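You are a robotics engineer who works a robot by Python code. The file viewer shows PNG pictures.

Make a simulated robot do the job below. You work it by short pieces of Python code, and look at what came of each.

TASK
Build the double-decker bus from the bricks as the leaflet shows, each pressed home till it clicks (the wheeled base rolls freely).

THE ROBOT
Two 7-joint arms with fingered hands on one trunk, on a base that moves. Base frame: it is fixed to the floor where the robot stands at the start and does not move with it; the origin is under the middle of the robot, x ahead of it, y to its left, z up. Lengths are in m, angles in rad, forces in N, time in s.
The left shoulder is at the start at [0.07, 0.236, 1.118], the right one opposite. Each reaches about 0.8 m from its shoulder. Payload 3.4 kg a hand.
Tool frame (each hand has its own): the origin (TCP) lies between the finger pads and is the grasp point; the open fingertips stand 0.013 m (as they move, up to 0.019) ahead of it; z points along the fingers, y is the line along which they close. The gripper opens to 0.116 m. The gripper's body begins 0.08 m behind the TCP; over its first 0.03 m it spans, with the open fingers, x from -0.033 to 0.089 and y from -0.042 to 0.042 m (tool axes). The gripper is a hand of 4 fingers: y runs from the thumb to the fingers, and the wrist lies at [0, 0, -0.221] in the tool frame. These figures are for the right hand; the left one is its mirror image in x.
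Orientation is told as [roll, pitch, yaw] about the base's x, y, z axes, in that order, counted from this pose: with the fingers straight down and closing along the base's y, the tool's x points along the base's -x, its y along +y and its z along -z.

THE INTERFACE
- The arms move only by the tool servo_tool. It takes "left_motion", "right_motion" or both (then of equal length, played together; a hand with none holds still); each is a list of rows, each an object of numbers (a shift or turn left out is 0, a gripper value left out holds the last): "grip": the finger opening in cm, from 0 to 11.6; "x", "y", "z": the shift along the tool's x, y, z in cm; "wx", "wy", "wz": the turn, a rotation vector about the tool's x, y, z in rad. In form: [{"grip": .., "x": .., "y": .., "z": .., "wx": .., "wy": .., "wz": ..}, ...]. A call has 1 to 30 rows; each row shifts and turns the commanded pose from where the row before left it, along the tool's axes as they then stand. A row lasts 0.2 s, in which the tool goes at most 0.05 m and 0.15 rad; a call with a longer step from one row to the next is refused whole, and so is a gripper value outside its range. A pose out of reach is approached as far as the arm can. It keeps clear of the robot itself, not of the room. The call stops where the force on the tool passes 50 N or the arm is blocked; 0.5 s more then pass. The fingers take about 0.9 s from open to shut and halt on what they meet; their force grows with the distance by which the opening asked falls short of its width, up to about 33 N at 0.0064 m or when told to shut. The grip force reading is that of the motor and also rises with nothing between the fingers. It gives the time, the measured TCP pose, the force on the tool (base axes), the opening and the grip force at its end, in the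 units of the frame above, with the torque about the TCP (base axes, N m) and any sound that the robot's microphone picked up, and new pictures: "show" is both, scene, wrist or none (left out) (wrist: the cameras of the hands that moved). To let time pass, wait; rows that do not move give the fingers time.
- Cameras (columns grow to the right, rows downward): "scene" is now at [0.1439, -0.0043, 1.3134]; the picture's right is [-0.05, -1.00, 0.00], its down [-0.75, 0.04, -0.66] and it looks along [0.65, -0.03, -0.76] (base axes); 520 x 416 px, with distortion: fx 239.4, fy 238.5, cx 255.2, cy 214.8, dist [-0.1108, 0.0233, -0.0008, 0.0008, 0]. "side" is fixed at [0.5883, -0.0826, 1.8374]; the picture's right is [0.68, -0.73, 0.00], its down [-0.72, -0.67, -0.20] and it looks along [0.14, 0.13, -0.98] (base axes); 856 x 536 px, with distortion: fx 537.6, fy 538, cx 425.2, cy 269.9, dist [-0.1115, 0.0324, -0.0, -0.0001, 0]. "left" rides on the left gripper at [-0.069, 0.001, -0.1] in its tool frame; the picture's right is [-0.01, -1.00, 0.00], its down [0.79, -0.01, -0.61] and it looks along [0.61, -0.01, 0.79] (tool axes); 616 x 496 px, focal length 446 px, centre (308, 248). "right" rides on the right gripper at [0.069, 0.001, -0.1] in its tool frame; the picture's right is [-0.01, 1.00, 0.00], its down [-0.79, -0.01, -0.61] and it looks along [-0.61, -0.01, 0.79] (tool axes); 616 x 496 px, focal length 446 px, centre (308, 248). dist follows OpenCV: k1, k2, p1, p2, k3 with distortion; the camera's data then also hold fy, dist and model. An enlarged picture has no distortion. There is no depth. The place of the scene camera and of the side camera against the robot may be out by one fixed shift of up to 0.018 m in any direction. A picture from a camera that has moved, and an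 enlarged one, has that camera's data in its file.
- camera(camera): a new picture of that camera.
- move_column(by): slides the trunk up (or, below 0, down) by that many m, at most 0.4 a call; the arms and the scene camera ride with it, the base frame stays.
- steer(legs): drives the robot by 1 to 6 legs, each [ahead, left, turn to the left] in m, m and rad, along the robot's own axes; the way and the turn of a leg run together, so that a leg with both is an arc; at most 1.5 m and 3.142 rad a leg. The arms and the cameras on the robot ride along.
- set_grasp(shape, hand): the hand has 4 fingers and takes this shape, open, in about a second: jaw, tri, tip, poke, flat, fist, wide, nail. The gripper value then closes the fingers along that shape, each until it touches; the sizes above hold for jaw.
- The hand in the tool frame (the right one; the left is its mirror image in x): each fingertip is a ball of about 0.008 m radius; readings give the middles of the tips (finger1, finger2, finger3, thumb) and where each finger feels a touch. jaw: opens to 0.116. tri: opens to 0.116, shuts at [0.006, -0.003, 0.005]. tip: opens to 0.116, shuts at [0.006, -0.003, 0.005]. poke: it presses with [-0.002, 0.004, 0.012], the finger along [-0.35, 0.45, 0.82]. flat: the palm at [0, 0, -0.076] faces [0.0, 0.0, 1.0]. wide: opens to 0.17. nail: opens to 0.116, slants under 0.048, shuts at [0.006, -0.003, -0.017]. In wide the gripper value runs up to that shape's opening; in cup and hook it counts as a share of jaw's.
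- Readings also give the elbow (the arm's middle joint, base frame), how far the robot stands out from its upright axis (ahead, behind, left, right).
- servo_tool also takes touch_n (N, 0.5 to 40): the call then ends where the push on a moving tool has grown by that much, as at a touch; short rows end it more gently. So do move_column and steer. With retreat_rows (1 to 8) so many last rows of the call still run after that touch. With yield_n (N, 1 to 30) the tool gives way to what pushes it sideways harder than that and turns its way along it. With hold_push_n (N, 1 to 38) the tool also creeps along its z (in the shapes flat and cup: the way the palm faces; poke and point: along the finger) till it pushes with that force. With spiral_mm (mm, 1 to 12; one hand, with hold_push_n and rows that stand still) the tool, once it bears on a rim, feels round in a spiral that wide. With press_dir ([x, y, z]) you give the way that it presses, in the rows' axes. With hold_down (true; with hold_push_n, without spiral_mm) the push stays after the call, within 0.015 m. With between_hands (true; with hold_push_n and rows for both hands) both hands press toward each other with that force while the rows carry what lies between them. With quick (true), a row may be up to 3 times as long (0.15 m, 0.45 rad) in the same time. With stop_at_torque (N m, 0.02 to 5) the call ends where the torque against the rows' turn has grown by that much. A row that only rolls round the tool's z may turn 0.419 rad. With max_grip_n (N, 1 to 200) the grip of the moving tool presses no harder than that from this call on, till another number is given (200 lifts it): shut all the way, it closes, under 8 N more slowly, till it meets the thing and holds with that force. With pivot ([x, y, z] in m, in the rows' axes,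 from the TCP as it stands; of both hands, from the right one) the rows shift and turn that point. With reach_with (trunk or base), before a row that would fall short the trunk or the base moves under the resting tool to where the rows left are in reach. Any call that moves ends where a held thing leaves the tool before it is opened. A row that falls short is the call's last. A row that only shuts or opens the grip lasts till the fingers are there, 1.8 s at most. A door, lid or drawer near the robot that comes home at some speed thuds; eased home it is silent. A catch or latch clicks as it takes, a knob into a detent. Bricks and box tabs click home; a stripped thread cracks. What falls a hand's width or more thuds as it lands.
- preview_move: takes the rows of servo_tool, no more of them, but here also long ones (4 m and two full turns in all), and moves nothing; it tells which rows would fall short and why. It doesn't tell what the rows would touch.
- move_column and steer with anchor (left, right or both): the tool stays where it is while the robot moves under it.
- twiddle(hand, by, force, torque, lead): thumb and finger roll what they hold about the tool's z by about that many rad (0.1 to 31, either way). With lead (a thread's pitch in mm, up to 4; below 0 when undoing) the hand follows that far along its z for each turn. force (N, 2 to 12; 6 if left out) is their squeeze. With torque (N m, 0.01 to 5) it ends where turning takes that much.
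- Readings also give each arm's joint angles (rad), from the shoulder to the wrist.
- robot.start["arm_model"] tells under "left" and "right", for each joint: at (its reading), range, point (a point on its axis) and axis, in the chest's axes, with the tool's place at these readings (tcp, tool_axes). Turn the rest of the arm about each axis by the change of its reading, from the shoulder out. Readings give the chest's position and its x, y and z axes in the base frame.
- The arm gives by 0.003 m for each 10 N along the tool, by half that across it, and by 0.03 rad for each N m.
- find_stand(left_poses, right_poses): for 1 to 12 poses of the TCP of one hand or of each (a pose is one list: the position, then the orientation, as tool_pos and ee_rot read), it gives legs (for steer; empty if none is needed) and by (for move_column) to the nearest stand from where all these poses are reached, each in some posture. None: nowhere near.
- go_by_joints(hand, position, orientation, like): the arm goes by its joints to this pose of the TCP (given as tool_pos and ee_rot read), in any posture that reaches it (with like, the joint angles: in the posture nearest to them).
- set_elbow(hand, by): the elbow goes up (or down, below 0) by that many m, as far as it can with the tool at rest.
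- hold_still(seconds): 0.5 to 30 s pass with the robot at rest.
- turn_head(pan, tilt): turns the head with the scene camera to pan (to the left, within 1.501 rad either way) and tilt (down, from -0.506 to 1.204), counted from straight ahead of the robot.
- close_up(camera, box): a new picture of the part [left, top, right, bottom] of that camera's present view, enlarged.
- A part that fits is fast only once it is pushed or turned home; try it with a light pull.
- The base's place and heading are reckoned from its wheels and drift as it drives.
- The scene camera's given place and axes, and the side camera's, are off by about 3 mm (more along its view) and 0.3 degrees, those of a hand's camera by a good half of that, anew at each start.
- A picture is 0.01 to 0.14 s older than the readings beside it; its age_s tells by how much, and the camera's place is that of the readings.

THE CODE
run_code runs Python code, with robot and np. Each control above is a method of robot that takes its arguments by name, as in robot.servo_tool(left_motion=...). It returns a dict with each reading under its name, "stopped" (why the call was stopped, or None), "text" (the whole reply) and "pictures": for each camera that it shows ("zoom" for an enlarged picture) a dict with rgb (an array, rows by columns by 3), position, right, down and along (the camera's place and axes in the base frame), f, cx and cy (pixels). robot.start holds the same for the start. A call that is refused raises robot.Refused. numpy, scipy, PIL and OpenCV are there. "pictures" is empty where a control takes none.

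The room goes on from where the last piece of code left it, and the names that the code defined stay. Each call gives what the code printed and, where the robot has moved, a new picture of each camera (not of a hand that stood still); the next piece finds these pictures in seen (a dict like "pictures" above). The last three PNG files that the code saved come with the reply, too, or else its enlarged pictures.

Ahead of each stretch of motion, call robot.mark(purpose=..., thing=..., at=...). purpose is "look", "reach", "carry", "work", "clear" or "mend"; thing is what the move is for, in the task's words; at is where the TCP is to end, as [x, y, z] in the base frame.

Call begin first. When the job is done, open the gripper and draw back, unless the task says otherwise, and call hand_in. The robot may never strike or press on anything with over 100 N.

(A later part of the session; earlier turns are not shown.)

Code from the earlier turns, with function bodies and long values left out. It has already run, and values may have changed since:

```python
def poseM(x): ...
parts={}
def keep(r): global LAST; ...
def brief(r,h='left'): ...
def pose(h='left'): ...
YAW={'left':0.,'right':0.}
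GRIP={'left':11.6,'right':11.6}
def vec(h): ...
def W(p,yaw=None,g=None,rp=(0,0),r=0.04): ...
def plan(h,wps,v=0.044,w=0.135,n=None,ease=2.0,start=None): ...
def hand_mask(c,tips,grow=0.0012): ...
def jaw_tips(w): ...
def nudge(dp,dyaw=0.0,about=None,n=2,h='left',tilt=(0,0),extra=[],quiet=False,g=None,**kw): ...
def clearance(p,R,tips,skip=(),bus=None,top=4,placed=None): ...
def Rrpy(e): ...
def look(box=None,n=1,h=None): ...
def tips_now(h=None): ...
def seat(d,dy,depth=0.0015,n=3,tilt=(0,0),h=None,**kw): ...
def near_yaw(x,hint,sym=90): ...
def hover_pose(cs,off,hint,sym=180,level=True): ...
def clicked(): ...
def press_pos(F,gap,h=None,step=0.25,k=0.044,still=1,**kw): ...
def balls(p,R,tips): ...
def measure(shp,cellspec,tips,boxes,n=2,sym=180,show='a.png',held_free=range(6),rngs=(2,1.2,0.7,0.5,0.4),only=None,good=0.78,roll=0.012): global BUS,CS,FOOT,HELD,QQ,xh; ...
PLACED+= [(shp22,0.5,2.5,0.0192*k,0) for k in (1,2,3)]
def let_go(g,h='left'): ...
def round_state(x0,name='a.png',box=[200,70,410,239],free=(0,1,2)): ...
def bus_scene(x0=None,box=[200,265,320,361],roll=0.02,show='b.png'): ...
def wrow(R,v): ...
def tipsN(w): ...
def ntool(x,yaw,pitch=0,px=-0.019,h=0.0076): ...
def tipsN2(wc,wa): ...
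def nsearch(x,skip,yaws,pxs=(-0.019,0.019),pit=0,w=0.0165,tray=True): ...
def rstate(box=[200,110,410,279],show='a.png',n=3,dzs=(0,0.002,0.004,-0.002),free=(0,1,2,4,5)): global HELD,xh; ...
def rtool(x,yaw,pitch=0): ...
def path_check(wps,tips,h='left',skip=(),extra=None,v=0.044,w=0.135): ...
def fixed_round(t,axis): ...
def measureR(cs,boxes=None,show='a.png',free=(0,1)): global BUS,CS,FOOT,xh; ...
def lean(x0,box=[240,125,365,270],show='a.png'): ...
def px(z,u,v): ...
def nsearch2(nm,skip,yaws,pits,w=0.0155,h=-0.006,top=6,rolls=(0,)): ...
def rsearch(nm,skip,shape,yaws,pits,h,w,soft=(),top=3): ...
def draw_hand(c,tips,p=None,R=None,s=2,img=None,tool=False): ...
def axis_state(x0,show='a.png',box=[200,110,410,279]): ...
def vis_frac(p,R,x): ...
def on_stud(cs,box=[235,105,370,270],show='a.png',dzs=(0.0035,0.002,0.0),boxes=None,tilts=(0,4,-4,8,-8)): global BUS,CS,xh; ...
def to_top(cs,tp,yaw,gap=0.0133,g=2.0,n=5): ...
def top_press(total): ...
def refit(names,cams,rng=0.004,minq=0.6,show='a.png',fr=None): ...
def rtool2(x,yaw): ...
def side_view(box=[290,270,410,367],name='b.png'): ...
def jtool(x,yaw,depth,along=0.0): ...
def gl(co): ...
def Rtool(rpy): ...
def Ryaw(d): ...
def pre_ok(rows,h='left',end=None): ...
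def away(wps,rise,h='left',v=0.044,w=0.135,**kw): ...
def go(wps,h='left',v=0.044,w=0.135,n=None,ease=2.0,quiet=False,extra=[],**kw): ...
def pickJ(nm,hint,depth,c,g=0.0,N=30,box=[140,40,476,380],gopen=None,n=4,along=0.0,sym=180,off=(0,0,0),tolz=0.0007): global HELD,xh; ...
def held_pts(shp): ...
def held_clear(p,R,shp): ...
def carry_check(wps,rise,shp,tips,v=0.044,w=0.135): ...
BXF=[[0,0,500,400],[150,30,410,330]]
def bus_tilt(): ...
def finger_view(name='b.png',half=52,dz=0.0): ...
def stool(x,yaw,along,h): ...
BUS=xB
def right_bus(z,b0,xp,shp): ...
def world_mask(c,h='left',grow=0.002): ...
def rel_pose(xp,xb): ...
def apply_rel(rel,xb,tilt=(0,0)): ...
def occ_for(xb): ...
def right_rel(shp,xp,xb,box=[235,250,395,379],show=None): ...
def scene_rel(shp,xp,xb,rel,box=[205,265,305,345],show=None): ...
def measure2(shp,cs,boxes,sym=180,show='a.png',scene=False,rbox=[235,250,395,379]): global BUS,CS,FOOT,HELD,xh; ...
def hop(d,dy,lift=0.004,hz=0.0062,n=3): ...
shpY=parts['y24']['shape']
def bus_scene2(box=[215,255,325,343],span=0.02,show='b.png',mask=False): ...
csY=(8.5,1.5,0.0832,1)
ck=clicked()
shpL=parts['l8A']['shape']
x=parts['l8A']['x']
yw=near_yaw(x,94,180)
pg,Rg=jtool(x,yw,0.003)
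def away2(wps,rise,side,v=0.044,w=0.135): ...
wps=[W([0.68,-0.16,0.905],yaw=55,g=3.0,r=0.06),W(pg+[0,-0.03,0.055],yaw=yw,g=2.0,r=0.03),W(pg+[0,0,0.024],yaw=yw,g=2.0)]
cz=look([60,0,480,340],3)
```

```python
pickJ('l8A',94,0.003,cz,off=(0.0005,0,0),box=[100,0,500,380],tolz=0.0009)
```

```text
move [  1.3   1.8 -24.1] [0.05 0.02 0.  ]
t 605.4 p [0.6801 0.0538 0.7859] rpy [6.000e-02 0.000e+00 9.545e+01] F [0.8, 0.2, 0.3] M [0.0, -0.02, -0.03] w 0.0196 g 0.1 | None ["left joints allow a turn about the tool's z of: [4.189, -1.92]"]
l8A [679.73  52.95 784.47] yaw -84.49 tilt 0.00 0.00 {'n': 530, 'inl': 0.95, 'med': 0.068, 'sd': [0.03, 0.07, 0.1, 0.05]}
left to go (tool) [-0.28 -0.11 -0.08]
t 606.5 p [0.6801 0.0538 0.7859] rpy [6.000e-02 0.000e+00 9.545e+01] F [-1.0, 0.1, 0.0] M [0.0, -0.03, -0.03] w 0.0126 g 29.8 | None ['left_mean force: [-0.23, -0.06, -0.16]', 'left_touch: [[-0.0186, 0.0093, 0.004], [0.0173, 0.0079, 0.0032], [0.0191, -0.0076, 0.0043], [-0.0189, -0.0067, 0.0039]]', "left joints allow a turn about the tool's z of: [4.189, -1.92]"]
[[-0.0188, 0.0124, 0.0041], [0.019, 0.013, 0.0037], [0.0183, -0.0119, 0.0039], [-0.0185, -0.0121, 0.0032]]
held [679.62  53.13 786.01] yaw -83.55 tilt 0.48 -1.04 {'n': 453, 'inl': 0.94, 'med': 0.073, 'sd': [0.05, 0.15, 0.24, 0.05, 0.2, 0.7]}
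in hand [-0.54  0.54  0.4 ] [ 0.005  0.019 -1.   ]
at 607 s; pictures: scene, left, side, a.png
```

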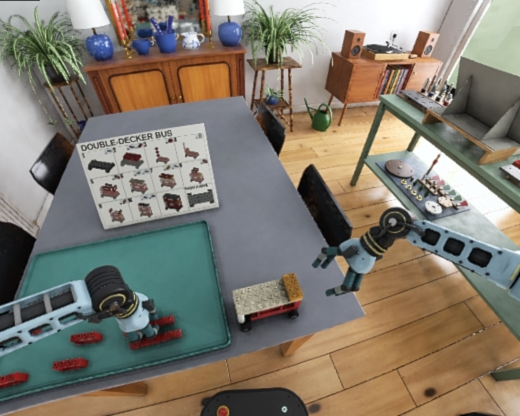

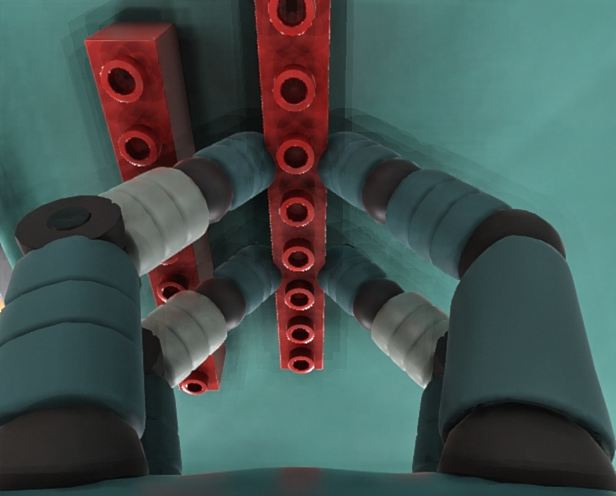

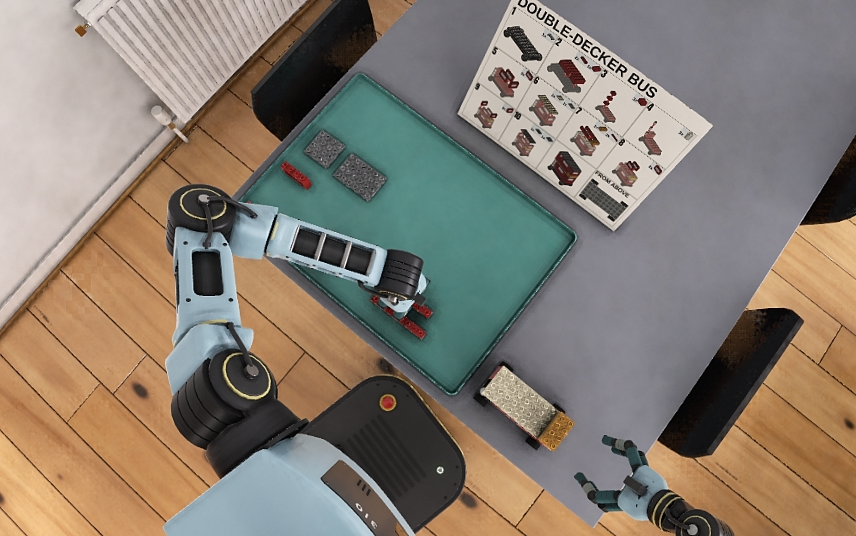

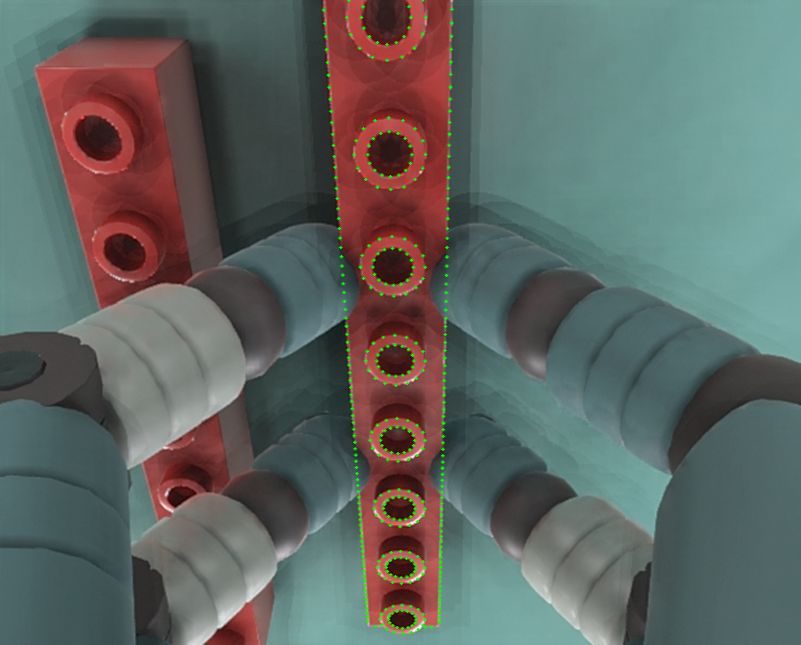

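```python
csL=(3.5,3,0.0832,0); BUS[:3]=[0.6752,-0.258,0.7918]; BUS[3]=np.radians(-86.75)
pt,e=hover_pose(csL,(-0.008,0,0.013),94); print(pt,e)
robot.mark(purpose='carry',thing='first red 1x8 brick',at=list(map(float,pt)))
wps=[W([0.69,0.0,0.885],yaw=94,r=0.05),W(pt+[-0.005,0.10,0.008],yaw=e[2],rp=e[:2],r=0.04),W(pt,yaw=e[2],rp=e[:2])]
carry_check(wps,0.03,shpL,tips_now())
away(wps,0.03); print(tips_now())
BXL=([130,0,470,270],[170,250,420,460])
d,dy=measure(shpL,csL,tips_now(),BXL)
z=side_view([190,220,440,422])
```

```text
[ 0.69836534 -0.23319768  0.8883952 ] [ 1.07663987  0.30545738 92.30107728]
rows 10 part [(8.0, 'bus15', 9), (9.3, 'bus13', 9), (29.3, 'l8B', 0)] hand [(16.5, 'bus13', 9), (29.3, 'l8B', 0)]
t 610.5 p [ 0.6978 -0.2337  0.8887] rpy [ 1.32  0.   92.53] F [-0.5, 0.1, 0.2] M [0.0, 0.0, 0.02] w 0.0127 g 30.1 | None ['left_touch: [[-0.0182, 0.0096, 0.0041], [0.0175, 0.0079, 0.0043], [0.0192, -0.0077, 0.0043], [-0.0181, -0.0071, 0.0027]]', "left joints allow a turn about the tool's z of: [4.538, -1.745]"]
   err mm [-0.57 -0.5   0.3 ] rows 14
[[-0.0188, 0.0124, 0.0041], [0.019, 0.013, 0.0037], [0.0183, -0.0119, 0.0039], [-0.0173, -0.0109, 0.0024]]
held [ 698.   -234.7   886.63] yaw -86.71 tilt 0.24 0.67 {'n': 480, 'inl': 0.94, 'med': 0.04, 'sd': [0.04, 0.13, 0.2, 0.04, 0.16, 0.58]}
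bus  [ 675.22 -257.55  791.24] yaw -86.88 tilt 0.00 0.00 {'n': 568, 'inl': 0.93, 'med': 0.049, 'sd': [0.03, 0.05, 0.06, 0.03]}
FOOT off along/across/up [-5.67 -0.23 12.19] yaw 0.17 in hand [-0.13  0.57  0.77]
at 611 s; pictures: scene, left, side, a.png, b.png
```

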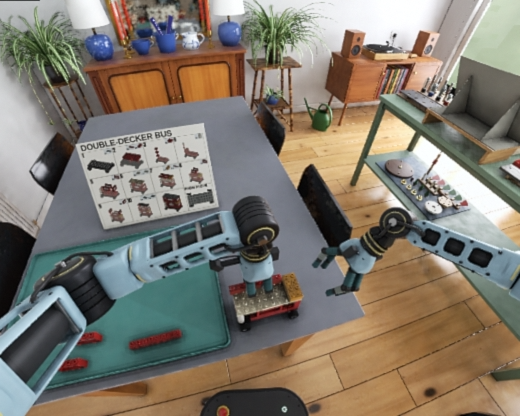

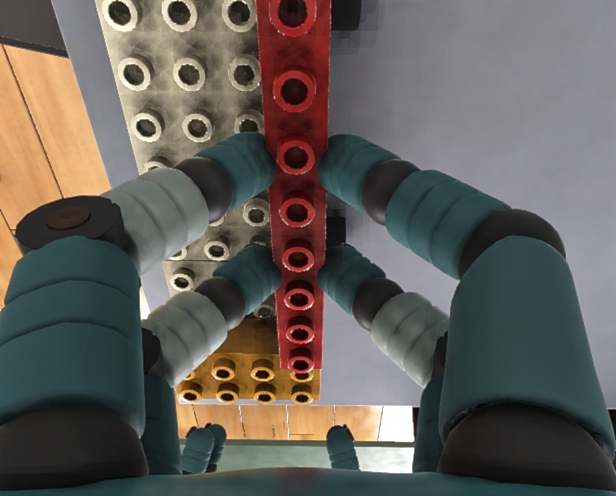

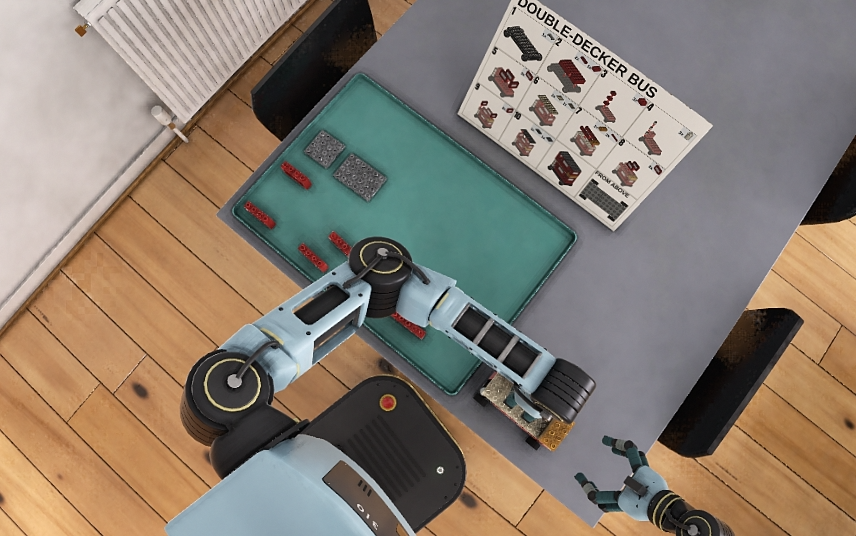

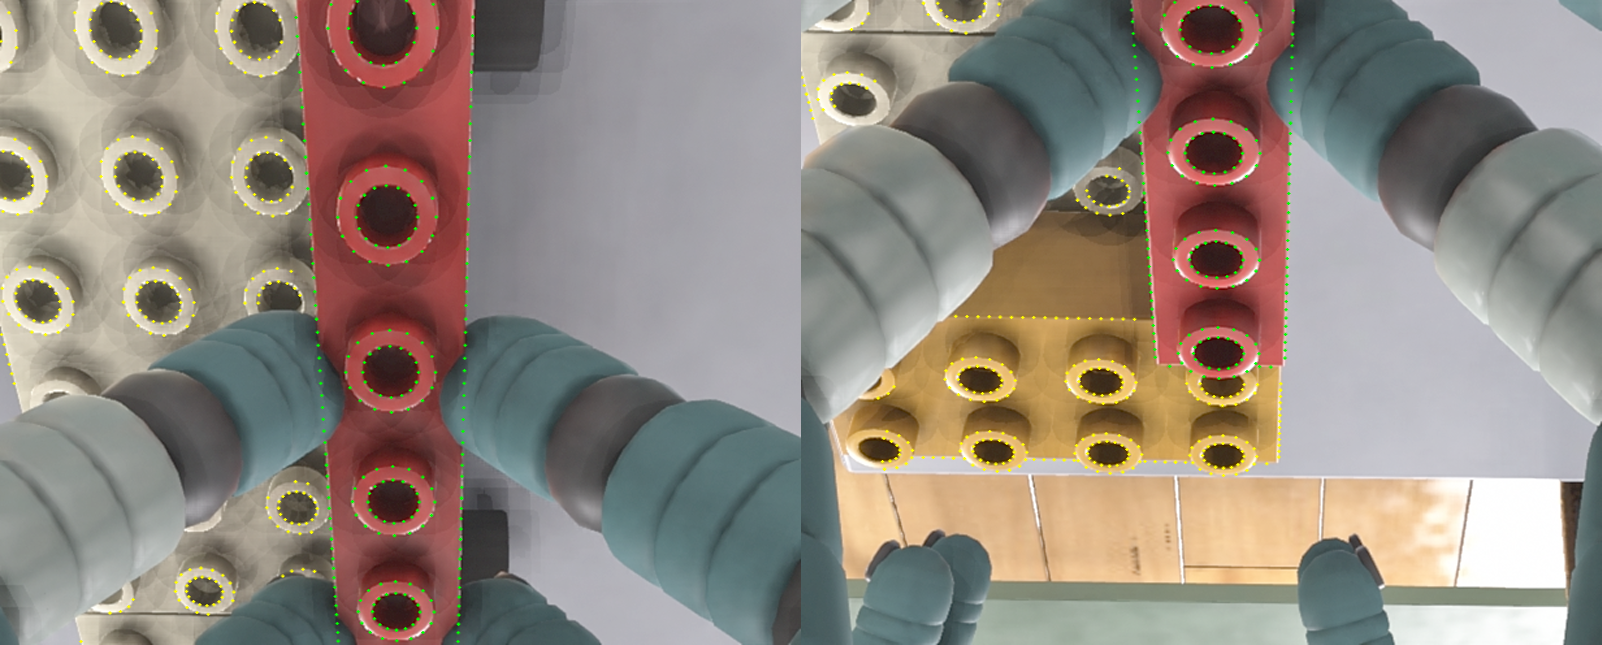

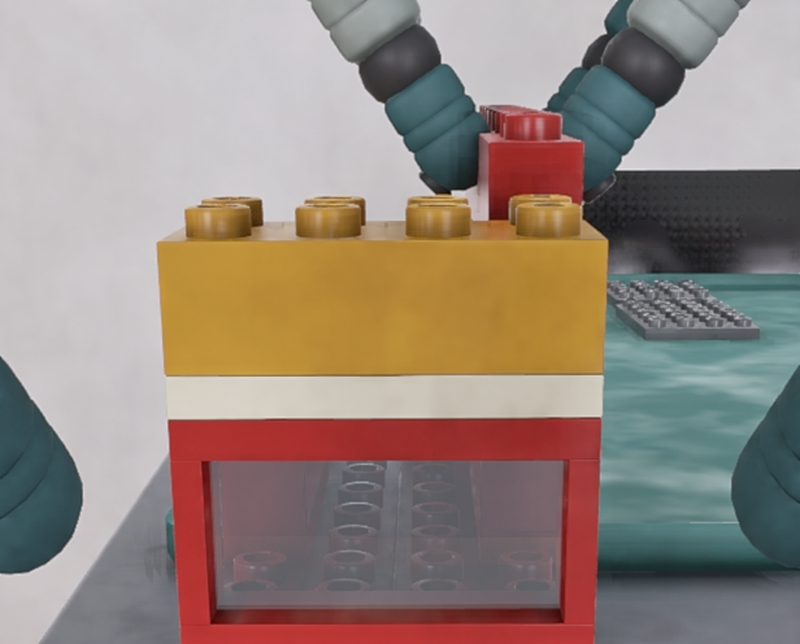

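```python
def over2(d,dy,off,tilt):
    Rb,_=poseM(BUS); dp=-Rb@(d-np.array(off)); return nudge(dp,-dy,about=FOOT,n=2 if np.linalg.norm(dp)<0.007 else 3,tilt=tilt)
over2(d,dy,(-0.0007,0,0.0057),(-0.4,0)); d,dy=measure(shpL,csL,tips_now(),BXL)
if np.abs(d[:2]).max()<0.0013 and abs(dy)<0.6:
    robot.mark(purpose='work',thing='press the first red 1x8 brick home',at=list(map(float,pose('left')[0]-[0,0,d[2]])))
    seat(d,dy,depth=0.0015); d,dy=measure(shpL,csL,tips_now(),BXL)
z=side_view([190,220,440,422])
```

```text
t 611.5 p [ 0.7    -0.2395  0.8817] rpy [ 0.97  0.52 92.07] F [-0.1, 0.3, -0.4] M [0.0, -0.01, -0.01] w 0.0126 g 29.6 | None ['left_touch: [[-0.0191, 0.0095, 0.0039], [0.0185, 0.0079, 0.0046], [0.0186, -0.0081, 0.0039], [-0.0183, -0.0075, 0.0027]]', "left joints allow a turn about the tool's z of: [4.538, -1.745]"]
held [ 698.61 -240.04  880.24] yaw -87.16 tilt -0.23 0.57 {'n': 476, 'inl': 0.96, 'med': 0.035, 'sd': [0.03, 0.12, 0.19, 0.04, 0.15, 0.53]}
bus  [ 675.32 -258.83  791.4 ] yaw -86.79 tilt 0.00 0.00 {'n': 529, 'inl': 0.92, 'med': 0.051, 'sd': [0.03, 0.05, 0.06, 0.03]}
FOOT off along/across/up [-1.39  0.11  5.64] yaw -0.37 in hand [-0.15  0.58  0.75]
at 612 s; pictures: scene, left, side, a.png, b.png
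```

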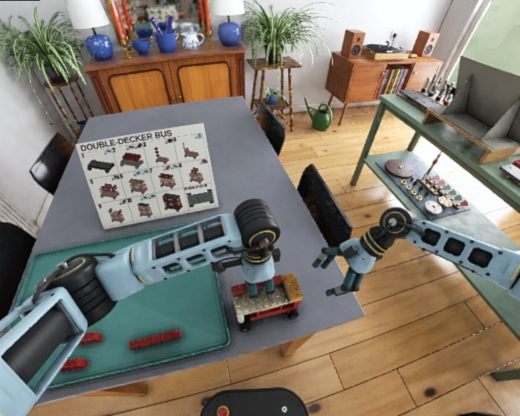

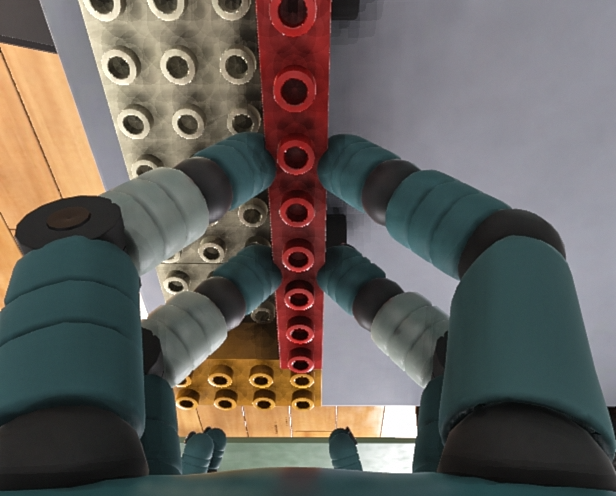

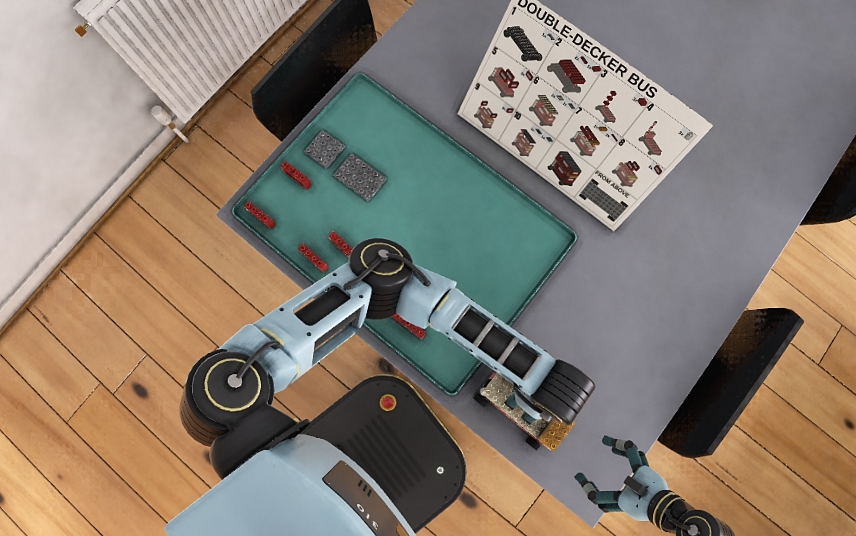

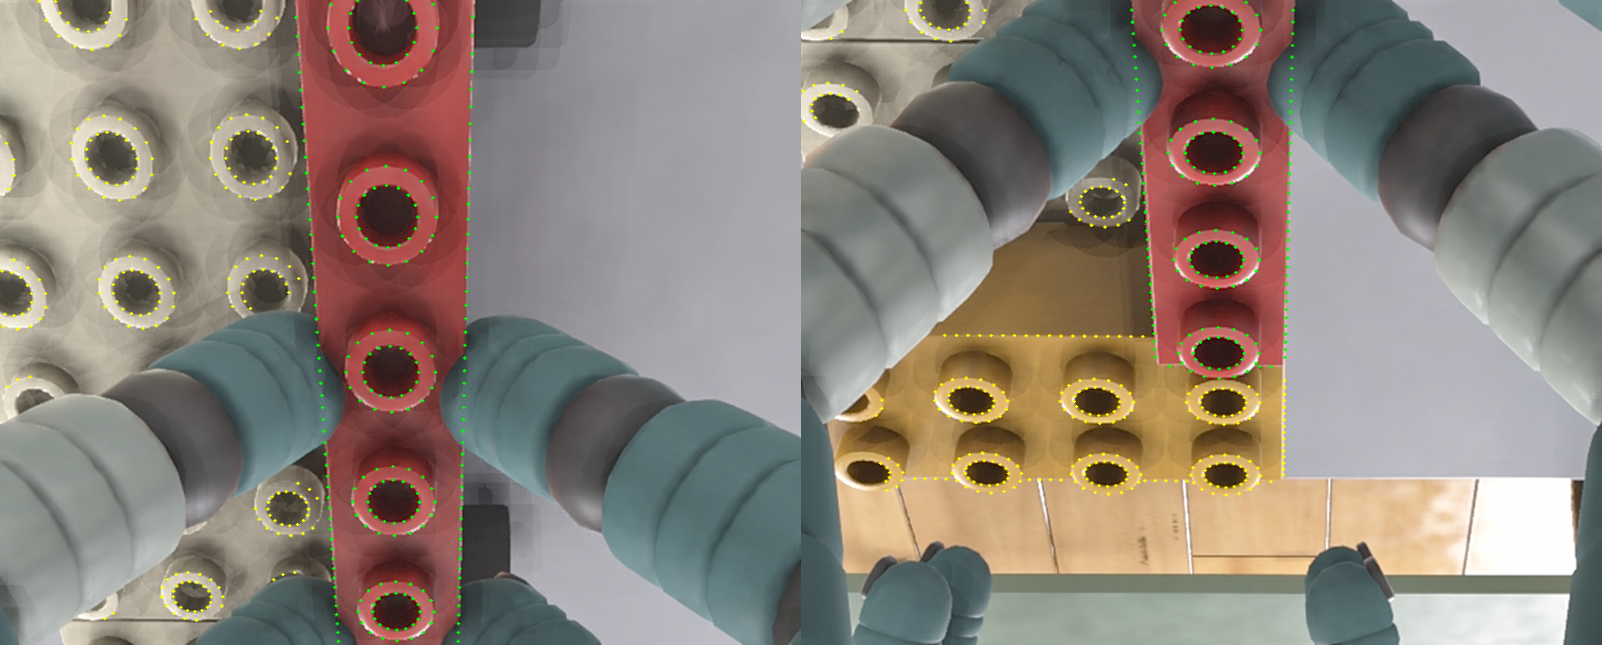

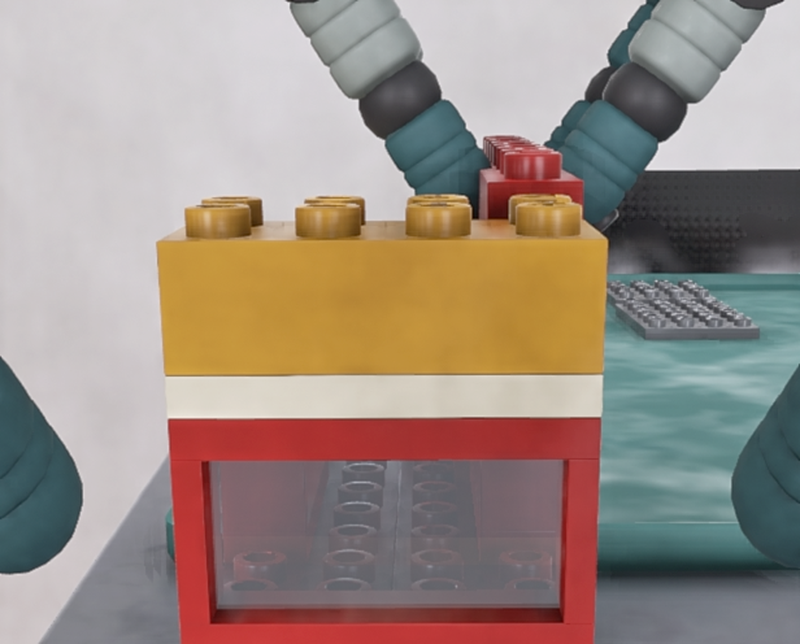

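```python
robot.mark(purpose='work',thing='press the first red 1x8 brick home',at=list(map(float,pose('left')[0]-[0,0,d[2]])))
seat(d,dy,depth=0.0015); d,dy=measure(shpL,csL,tips_now(),BXL)
z=side_view([290,270,410,367])
```

```text
t 612.7 p [ 0.6996 -0.2402  0.879 ] rpy [ 1.03  0.52 92.65] F [1.0, -1.1, 4.5] M [0.01, 0.02, -0.01] w 0.0127 g 29.9 | None ['left_touch: [[-0.0183, 0.008, 0.0037], [0.0192, 0.0077, 0.0043], [0.0193, -0.0081, 0.0042], [-0.0193, -0.0073, 0.0041]]', "left joints allow a turn about the tool's z of: [4.538, -1.745]"]
held [ 697.71 -241.01  878.32] yaw -86.77 tilt -0.14 0.68 {'n': 484, 'inl': 0.98, 'med': 0.037, 'sd': [0.03, 0.12, 0.19, 0.04, 0.15, 0.53]}
bus  [ 674.72 -258.37  791.61] yaw -86.74 tilt 0.00 0.00 {'n': 525, 'inl': 0.91, 'med': 0.051, 'sd': [0.03, 0.05, 0.06, 0.03]}
FOOT off along/across/up [ 0.01 -0.29  3.51] yaw -0.03 in hand [-0.19  0.48  0.62]
at 613 s; pictures: scene, side, a.png, b.png
```

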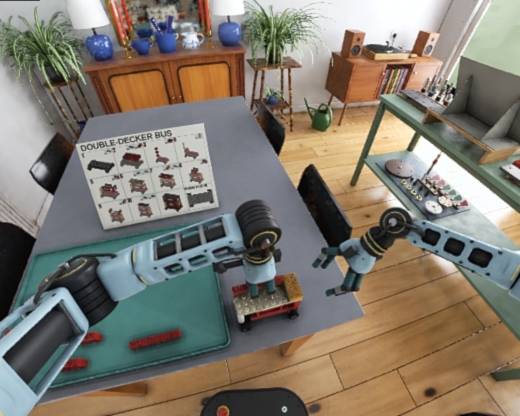

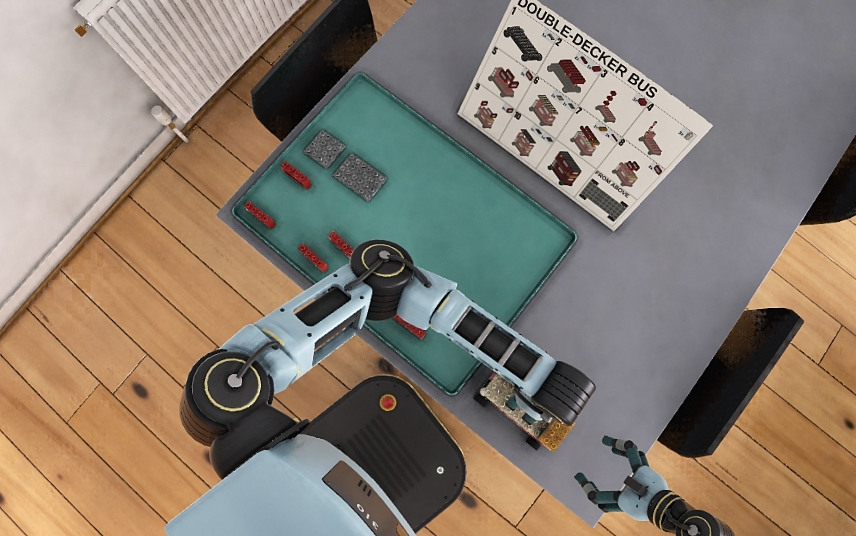

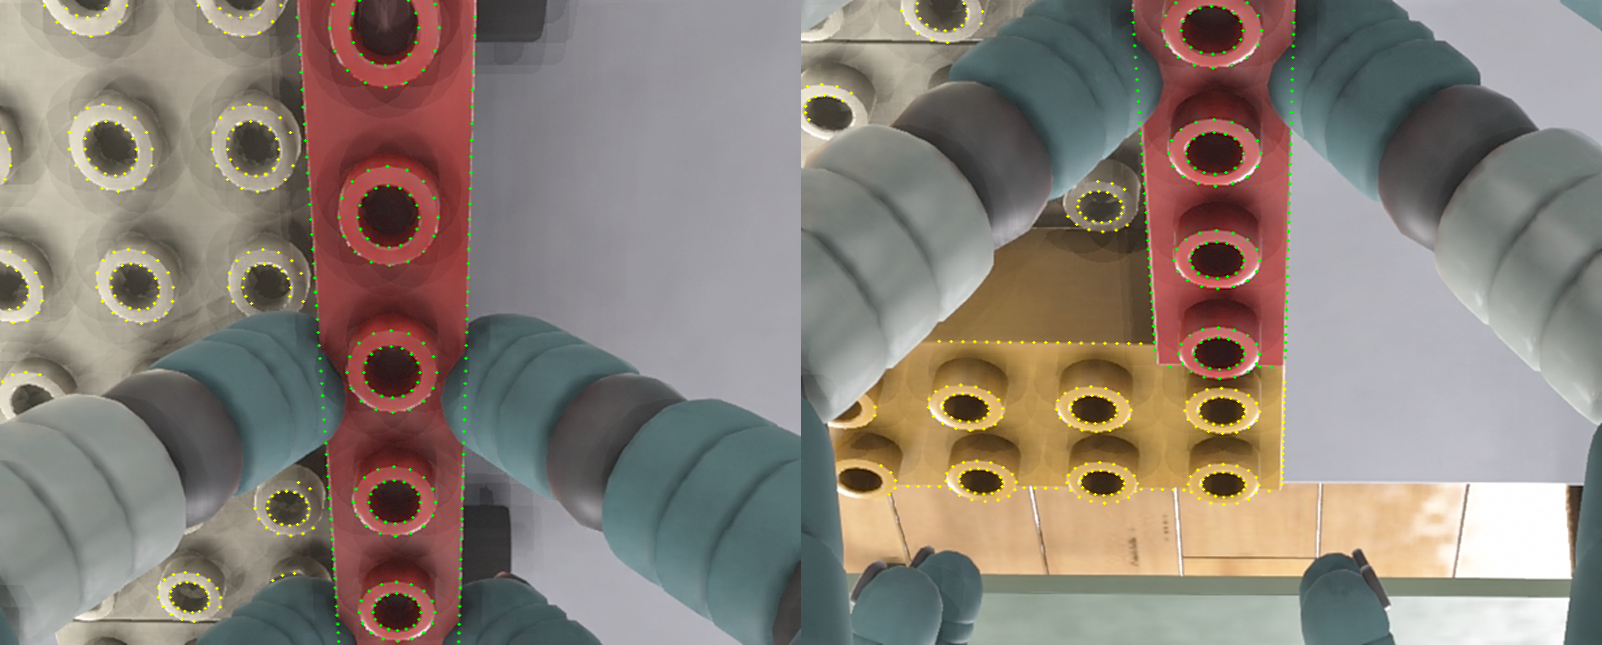

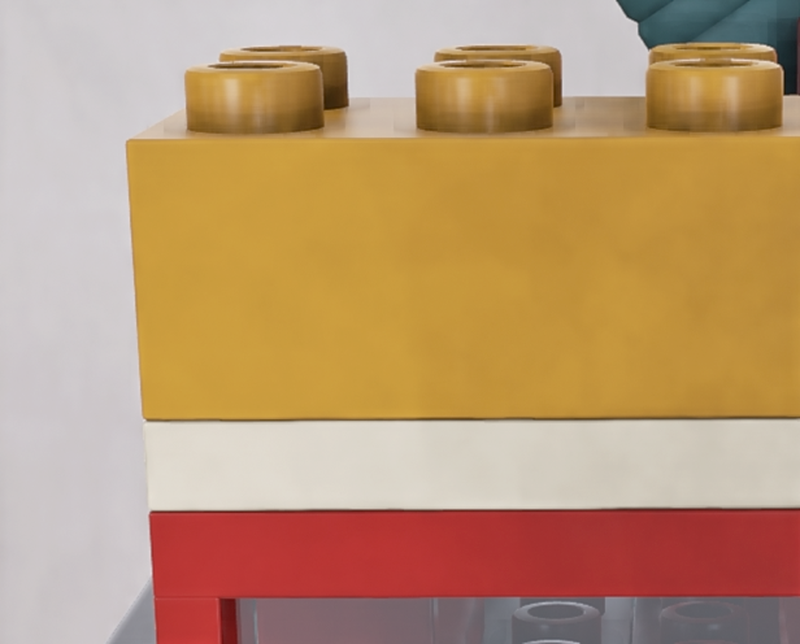

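```python
ck=press_pos(27,0.0035); print(ck,tips_now())
d,dy=measure(shpL,csL,tips_now(),BXL)
z=side_view([190,220,440,422])
```

```text
t 614.1 p [ 0.6989 -0.2403  0.8746] rpy [ 0.86  0.69 92.48] F [1.6, -0.3, 26.2] M [-0.04, 0.08, -0.02] w 0.014 g 29.5 | None ['left_touch: [[-0.0193, 0.0084, 0.0033], [0.0187, 0.0086, 0.0034], [0.0199, -0.0077, 0.0045], [-0.0189, -0.0073, 0.0027]]', "left joints allow a turn about the tool's z of: [4.538, -1.92]", 'heard: click']
True [[-0.0188, 0.0124, 0.0041], [0.0188, 0.0119, 0.0042], [0.0183, -0.0119, 0.0039], [-0.0188, -0.0111, 0.0024]]
held [ 697.48 -243.07  875.89] yaw -86.70 tilt -0.16 0.81 {'n': 465, 'inl': 0.98, 'med': 0.036, 'sd': [0.04, 0.13, 0.19, 0.04, 0.16, 0.54]}
bus  [ 674.5  -260.42  792.77] yaw -86.67 tilt 0.00 0.00 {'n': 516, 'inl': 0.93, 'med': 0.051, 'sd': [0.03, 0.05, 0.06, 0.03]}
FOOT off along/across/up [ 0.06 -0.31 -0.08] yaw -0.04 in hand [-0.19  0.48 -0.33]
at 614 s; pictures: scene, left, side, a.png, b.png
```

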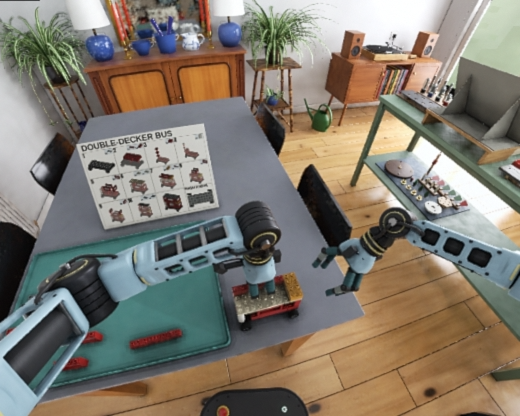

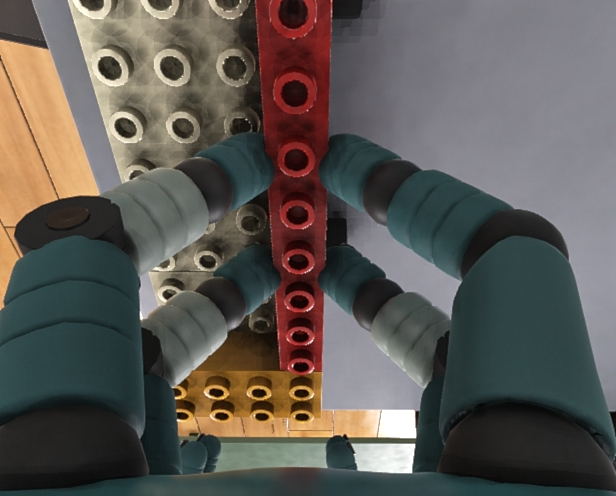

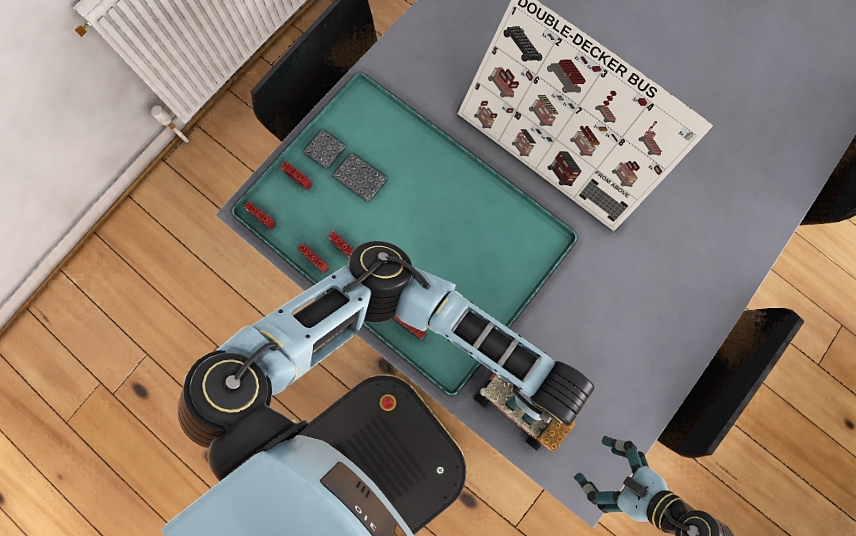

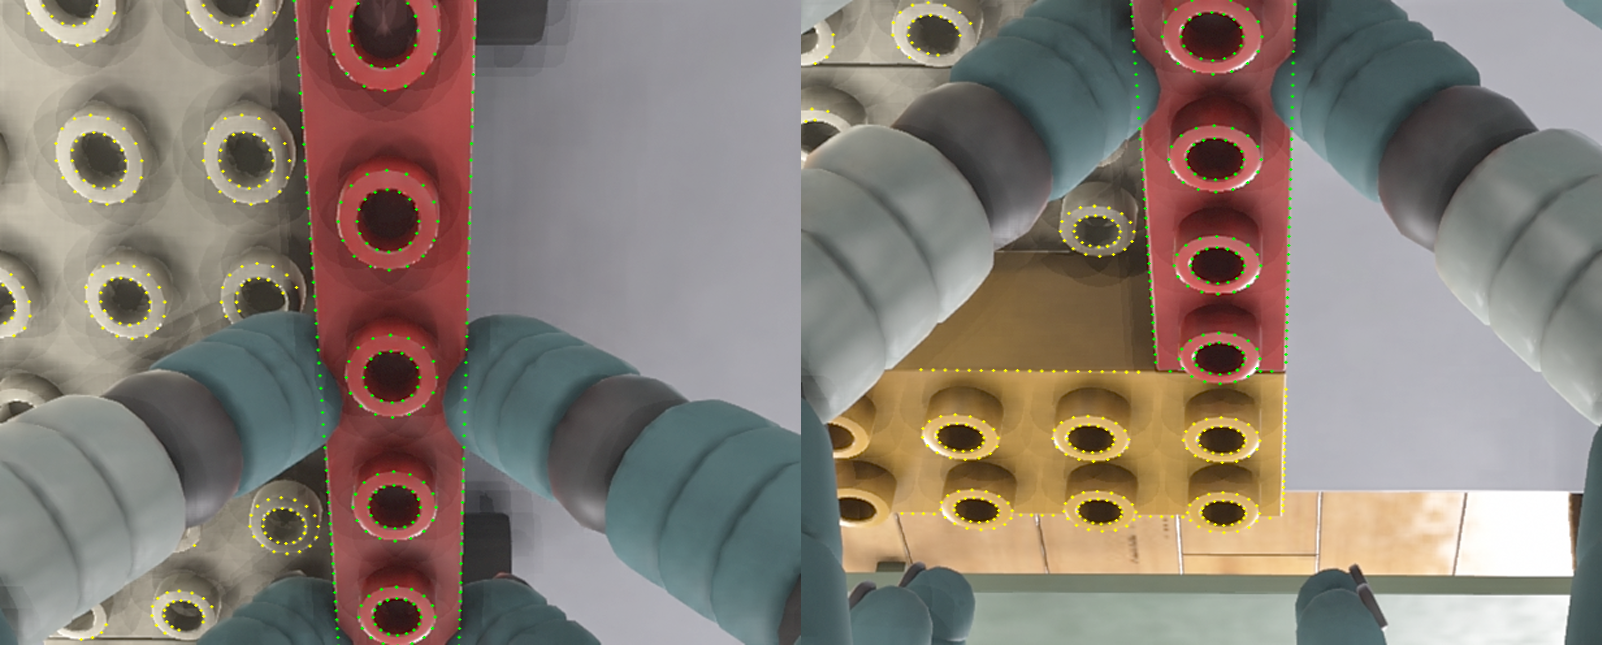

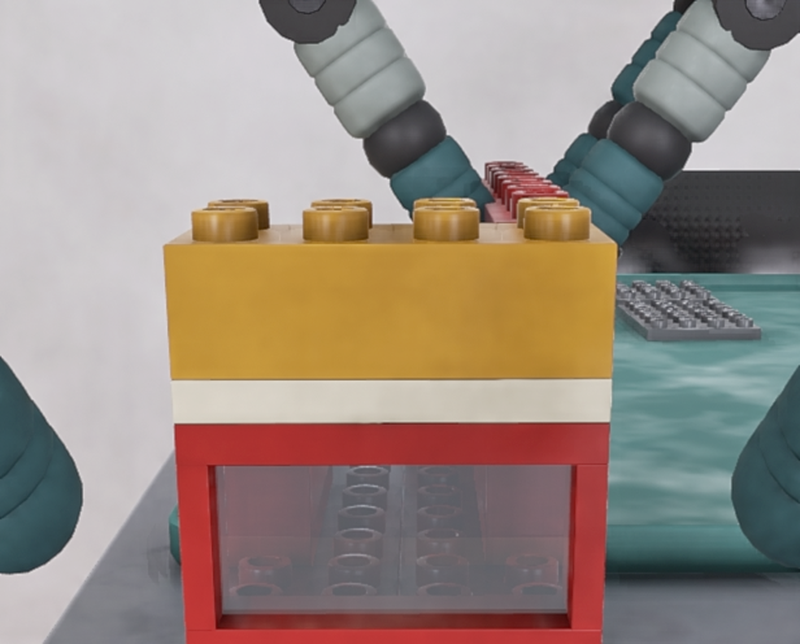

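```python
PLACED.append((shpL,)+csL); BUS[2]=0.7918; BUS[1]+=0.0015
robot.mark(purpose='clear',thing='first red 1x8 brick',at=[0.699,-0.240,0.877])
r=let_go(2.6)
```

```text
t 615.6 p [ 0.6984 -0.2414  0.8755] rpy [ 0.86  0.4  92.53] F [-0.2, -0.8, 0.1] M [0.0, 0.02, -0.01] w 0.0271 g 0.0 | None ['left_mean force: [-0.47, -0.04, 0.63]', "left joints allow a turn about the tool's z of: [4.538, -1.745]"]
   rows 4 tips [[-0.0192, 0.0218, 0.0041], [0.019, 0.0206, 0.0044], [0.0191, -0.0195, 0.0036], [-0.0193, -0.0204, 0.0038]] touch None
at 616 s; pictures: scene, left, side
```

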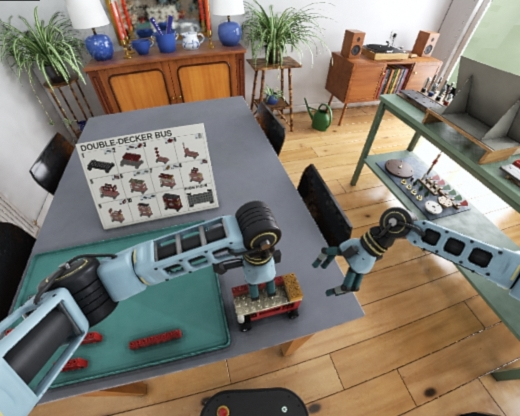

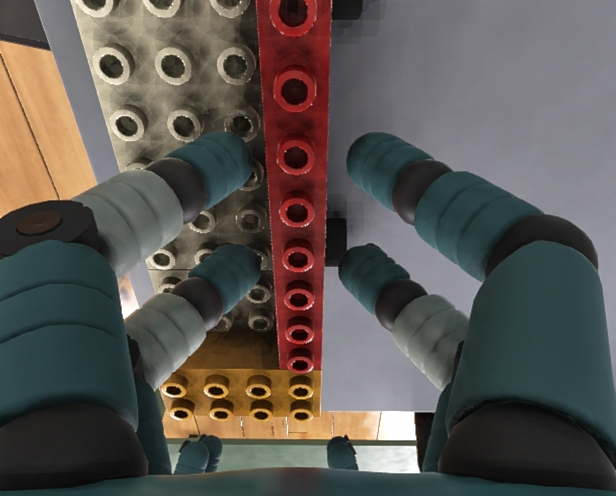

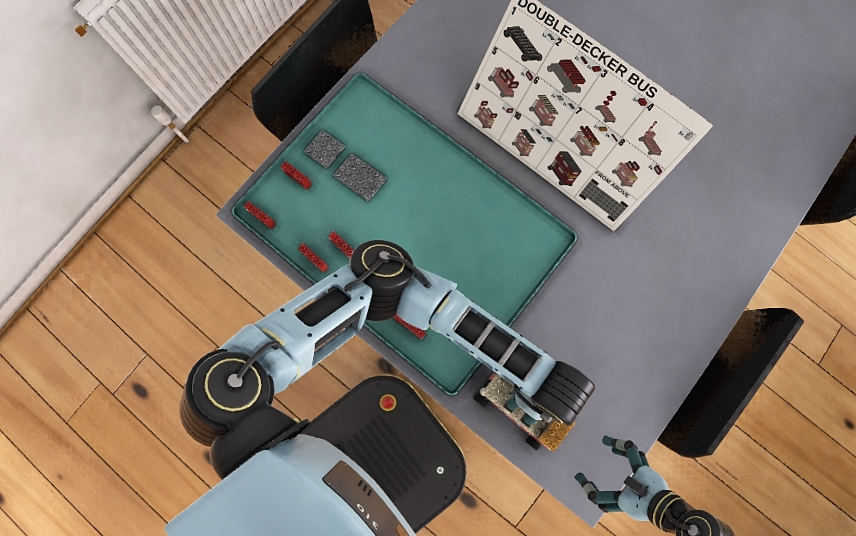

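```python
x=parts['l8B']['x']; yw=near_yaw(x,94,180); pg,Rg=jtool(x,yw,0.003)
robot.mark(purpose='reach',thing='second red 1x8 brick',at=list(map(float,pg)))
wps=[W([0.68,-0.11,0.902],yaw=94,g=2.8,r=0.05),W(pg+[0,-0.02,0.05],yaw=yw,g=2.8,r=0.03),W(pg+[0,0,0.026],yaw=yw,g=2.8)]
carry_check(wps,0.027,None,jaw_tips(0.028))
away(wps,0.027)
cz=look([100,0,500,340],3); cz['mask']=hand_mask(cz,tips_now()); refit(['l8B'],[cz],fr=(0,1,2,3),show='b.png')
xs=bus_scene2(span=0.004,show=None)
pickJ('l8B',94,0.003,cz,box=[100,0,500,380],tolz=0.0009)
```

```text
rows 9 part [] hand [(14.8, 'bus16', 2), (18.0, 'l8B', 8)]
t 619.6 p [0.6434 0.0315 0.8098] rpy [ 0.11  0.29 95.28] F [-0.1, -0.2, 0.1] M [0.04, -0.03, 0.02] w 0.0289 g 0.0 | None ["left joints allow a turn about the tool's z of: [4.363, -1.745]"]
   err mm [ 1.45 -1.32 -0.69] rows 13
l8B [641.8   34.02 785.05] yaw -84.53 tilt 0.00 0.00 {'n': 497, 'inl': 0.89, 'med': 0.081, 'sd': [0.03, 0.07, 0.13, 0.06]}
    moved [-0.2  1.2  2.6]
bus scene [ 675.43 -261.13  788.5 ] yaw -86.72 tilt 0.00 0.00 {'n': 2118, 'inl': 0.57, 'med': 0.16, 'sd': [0.01, 0.02, 0.02]}
bus scene [ 675.87 -266.6   788.5 ] yaw -86.68 tilt 0.00 0.00 {'n': 1697, 'inl': 0.31, 'med': 0.253, 'sd': [0.02, 0.03, 0.03]}
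move [ -0.2   2.5 -24.4] [ 0.22 -0.21  0.13]
t 620.9 p [0.642  0.0358 0.7859] rpy [ 0.17 -0.23 95.23] F [-0.6, 0.2, -0.6] M [0.02, 0.0, -0.02] w 0.0289 g 0.2 | None ["left joints allow a turn about the tool's z of: [4.363, -1.745]"]
l8B [641.82  33.86 783.84] yaw -84.54 tilt 0.00 0.00 {'n': 540, 'inl': 0.9, 'med': 0.075, 'sd': [0.03, 0.06, 0.1, 0.05]}
left to go (tool) [ 1.03 -0.56 -0.37]
t 622.4 p [0.6421 0.0357 0.7859] rpy [ 6.000e-02 -2.300e-01  9.523e+01] F [-0.3, -0.6, 0.2] M [0.0, 0.01, 0.0] w 0.0141 g 29.8 | None ['left_mean force: [-0.05, 0.0, 0.07]', 'left_touch: [[-0.0183, 0.0085, 0.004], [0.019, 0.0079, 0.0045], [0.0194, -0.0074, 0.0039], [-0.0191, -0.0073, 0.0026]]', "left joints allow a turn about the tool's z of: [4.363, -1.745]"]
[[-0.0191, 0.0134, 0.004], [0.019, 0.0124, 0.0049], [0.0188, -0.0116, 0.0033], [-0.0191, -0.0107, 0.0034]]
held [640.91  33.87 785.02] yaw -83.35 tilt 0.79 -0.45 {'n': 454, 'inl': 0.93, 'med': 0.066, 'sd': [0.04, 0.12, 0.19, 0.05, 0.19, 0.63]}
in hand [0.91 0.44 0.57] [ 0.009  0.01  -1.   ]
at 622 s; pictures: scene, left, side, b.png, a.png
```

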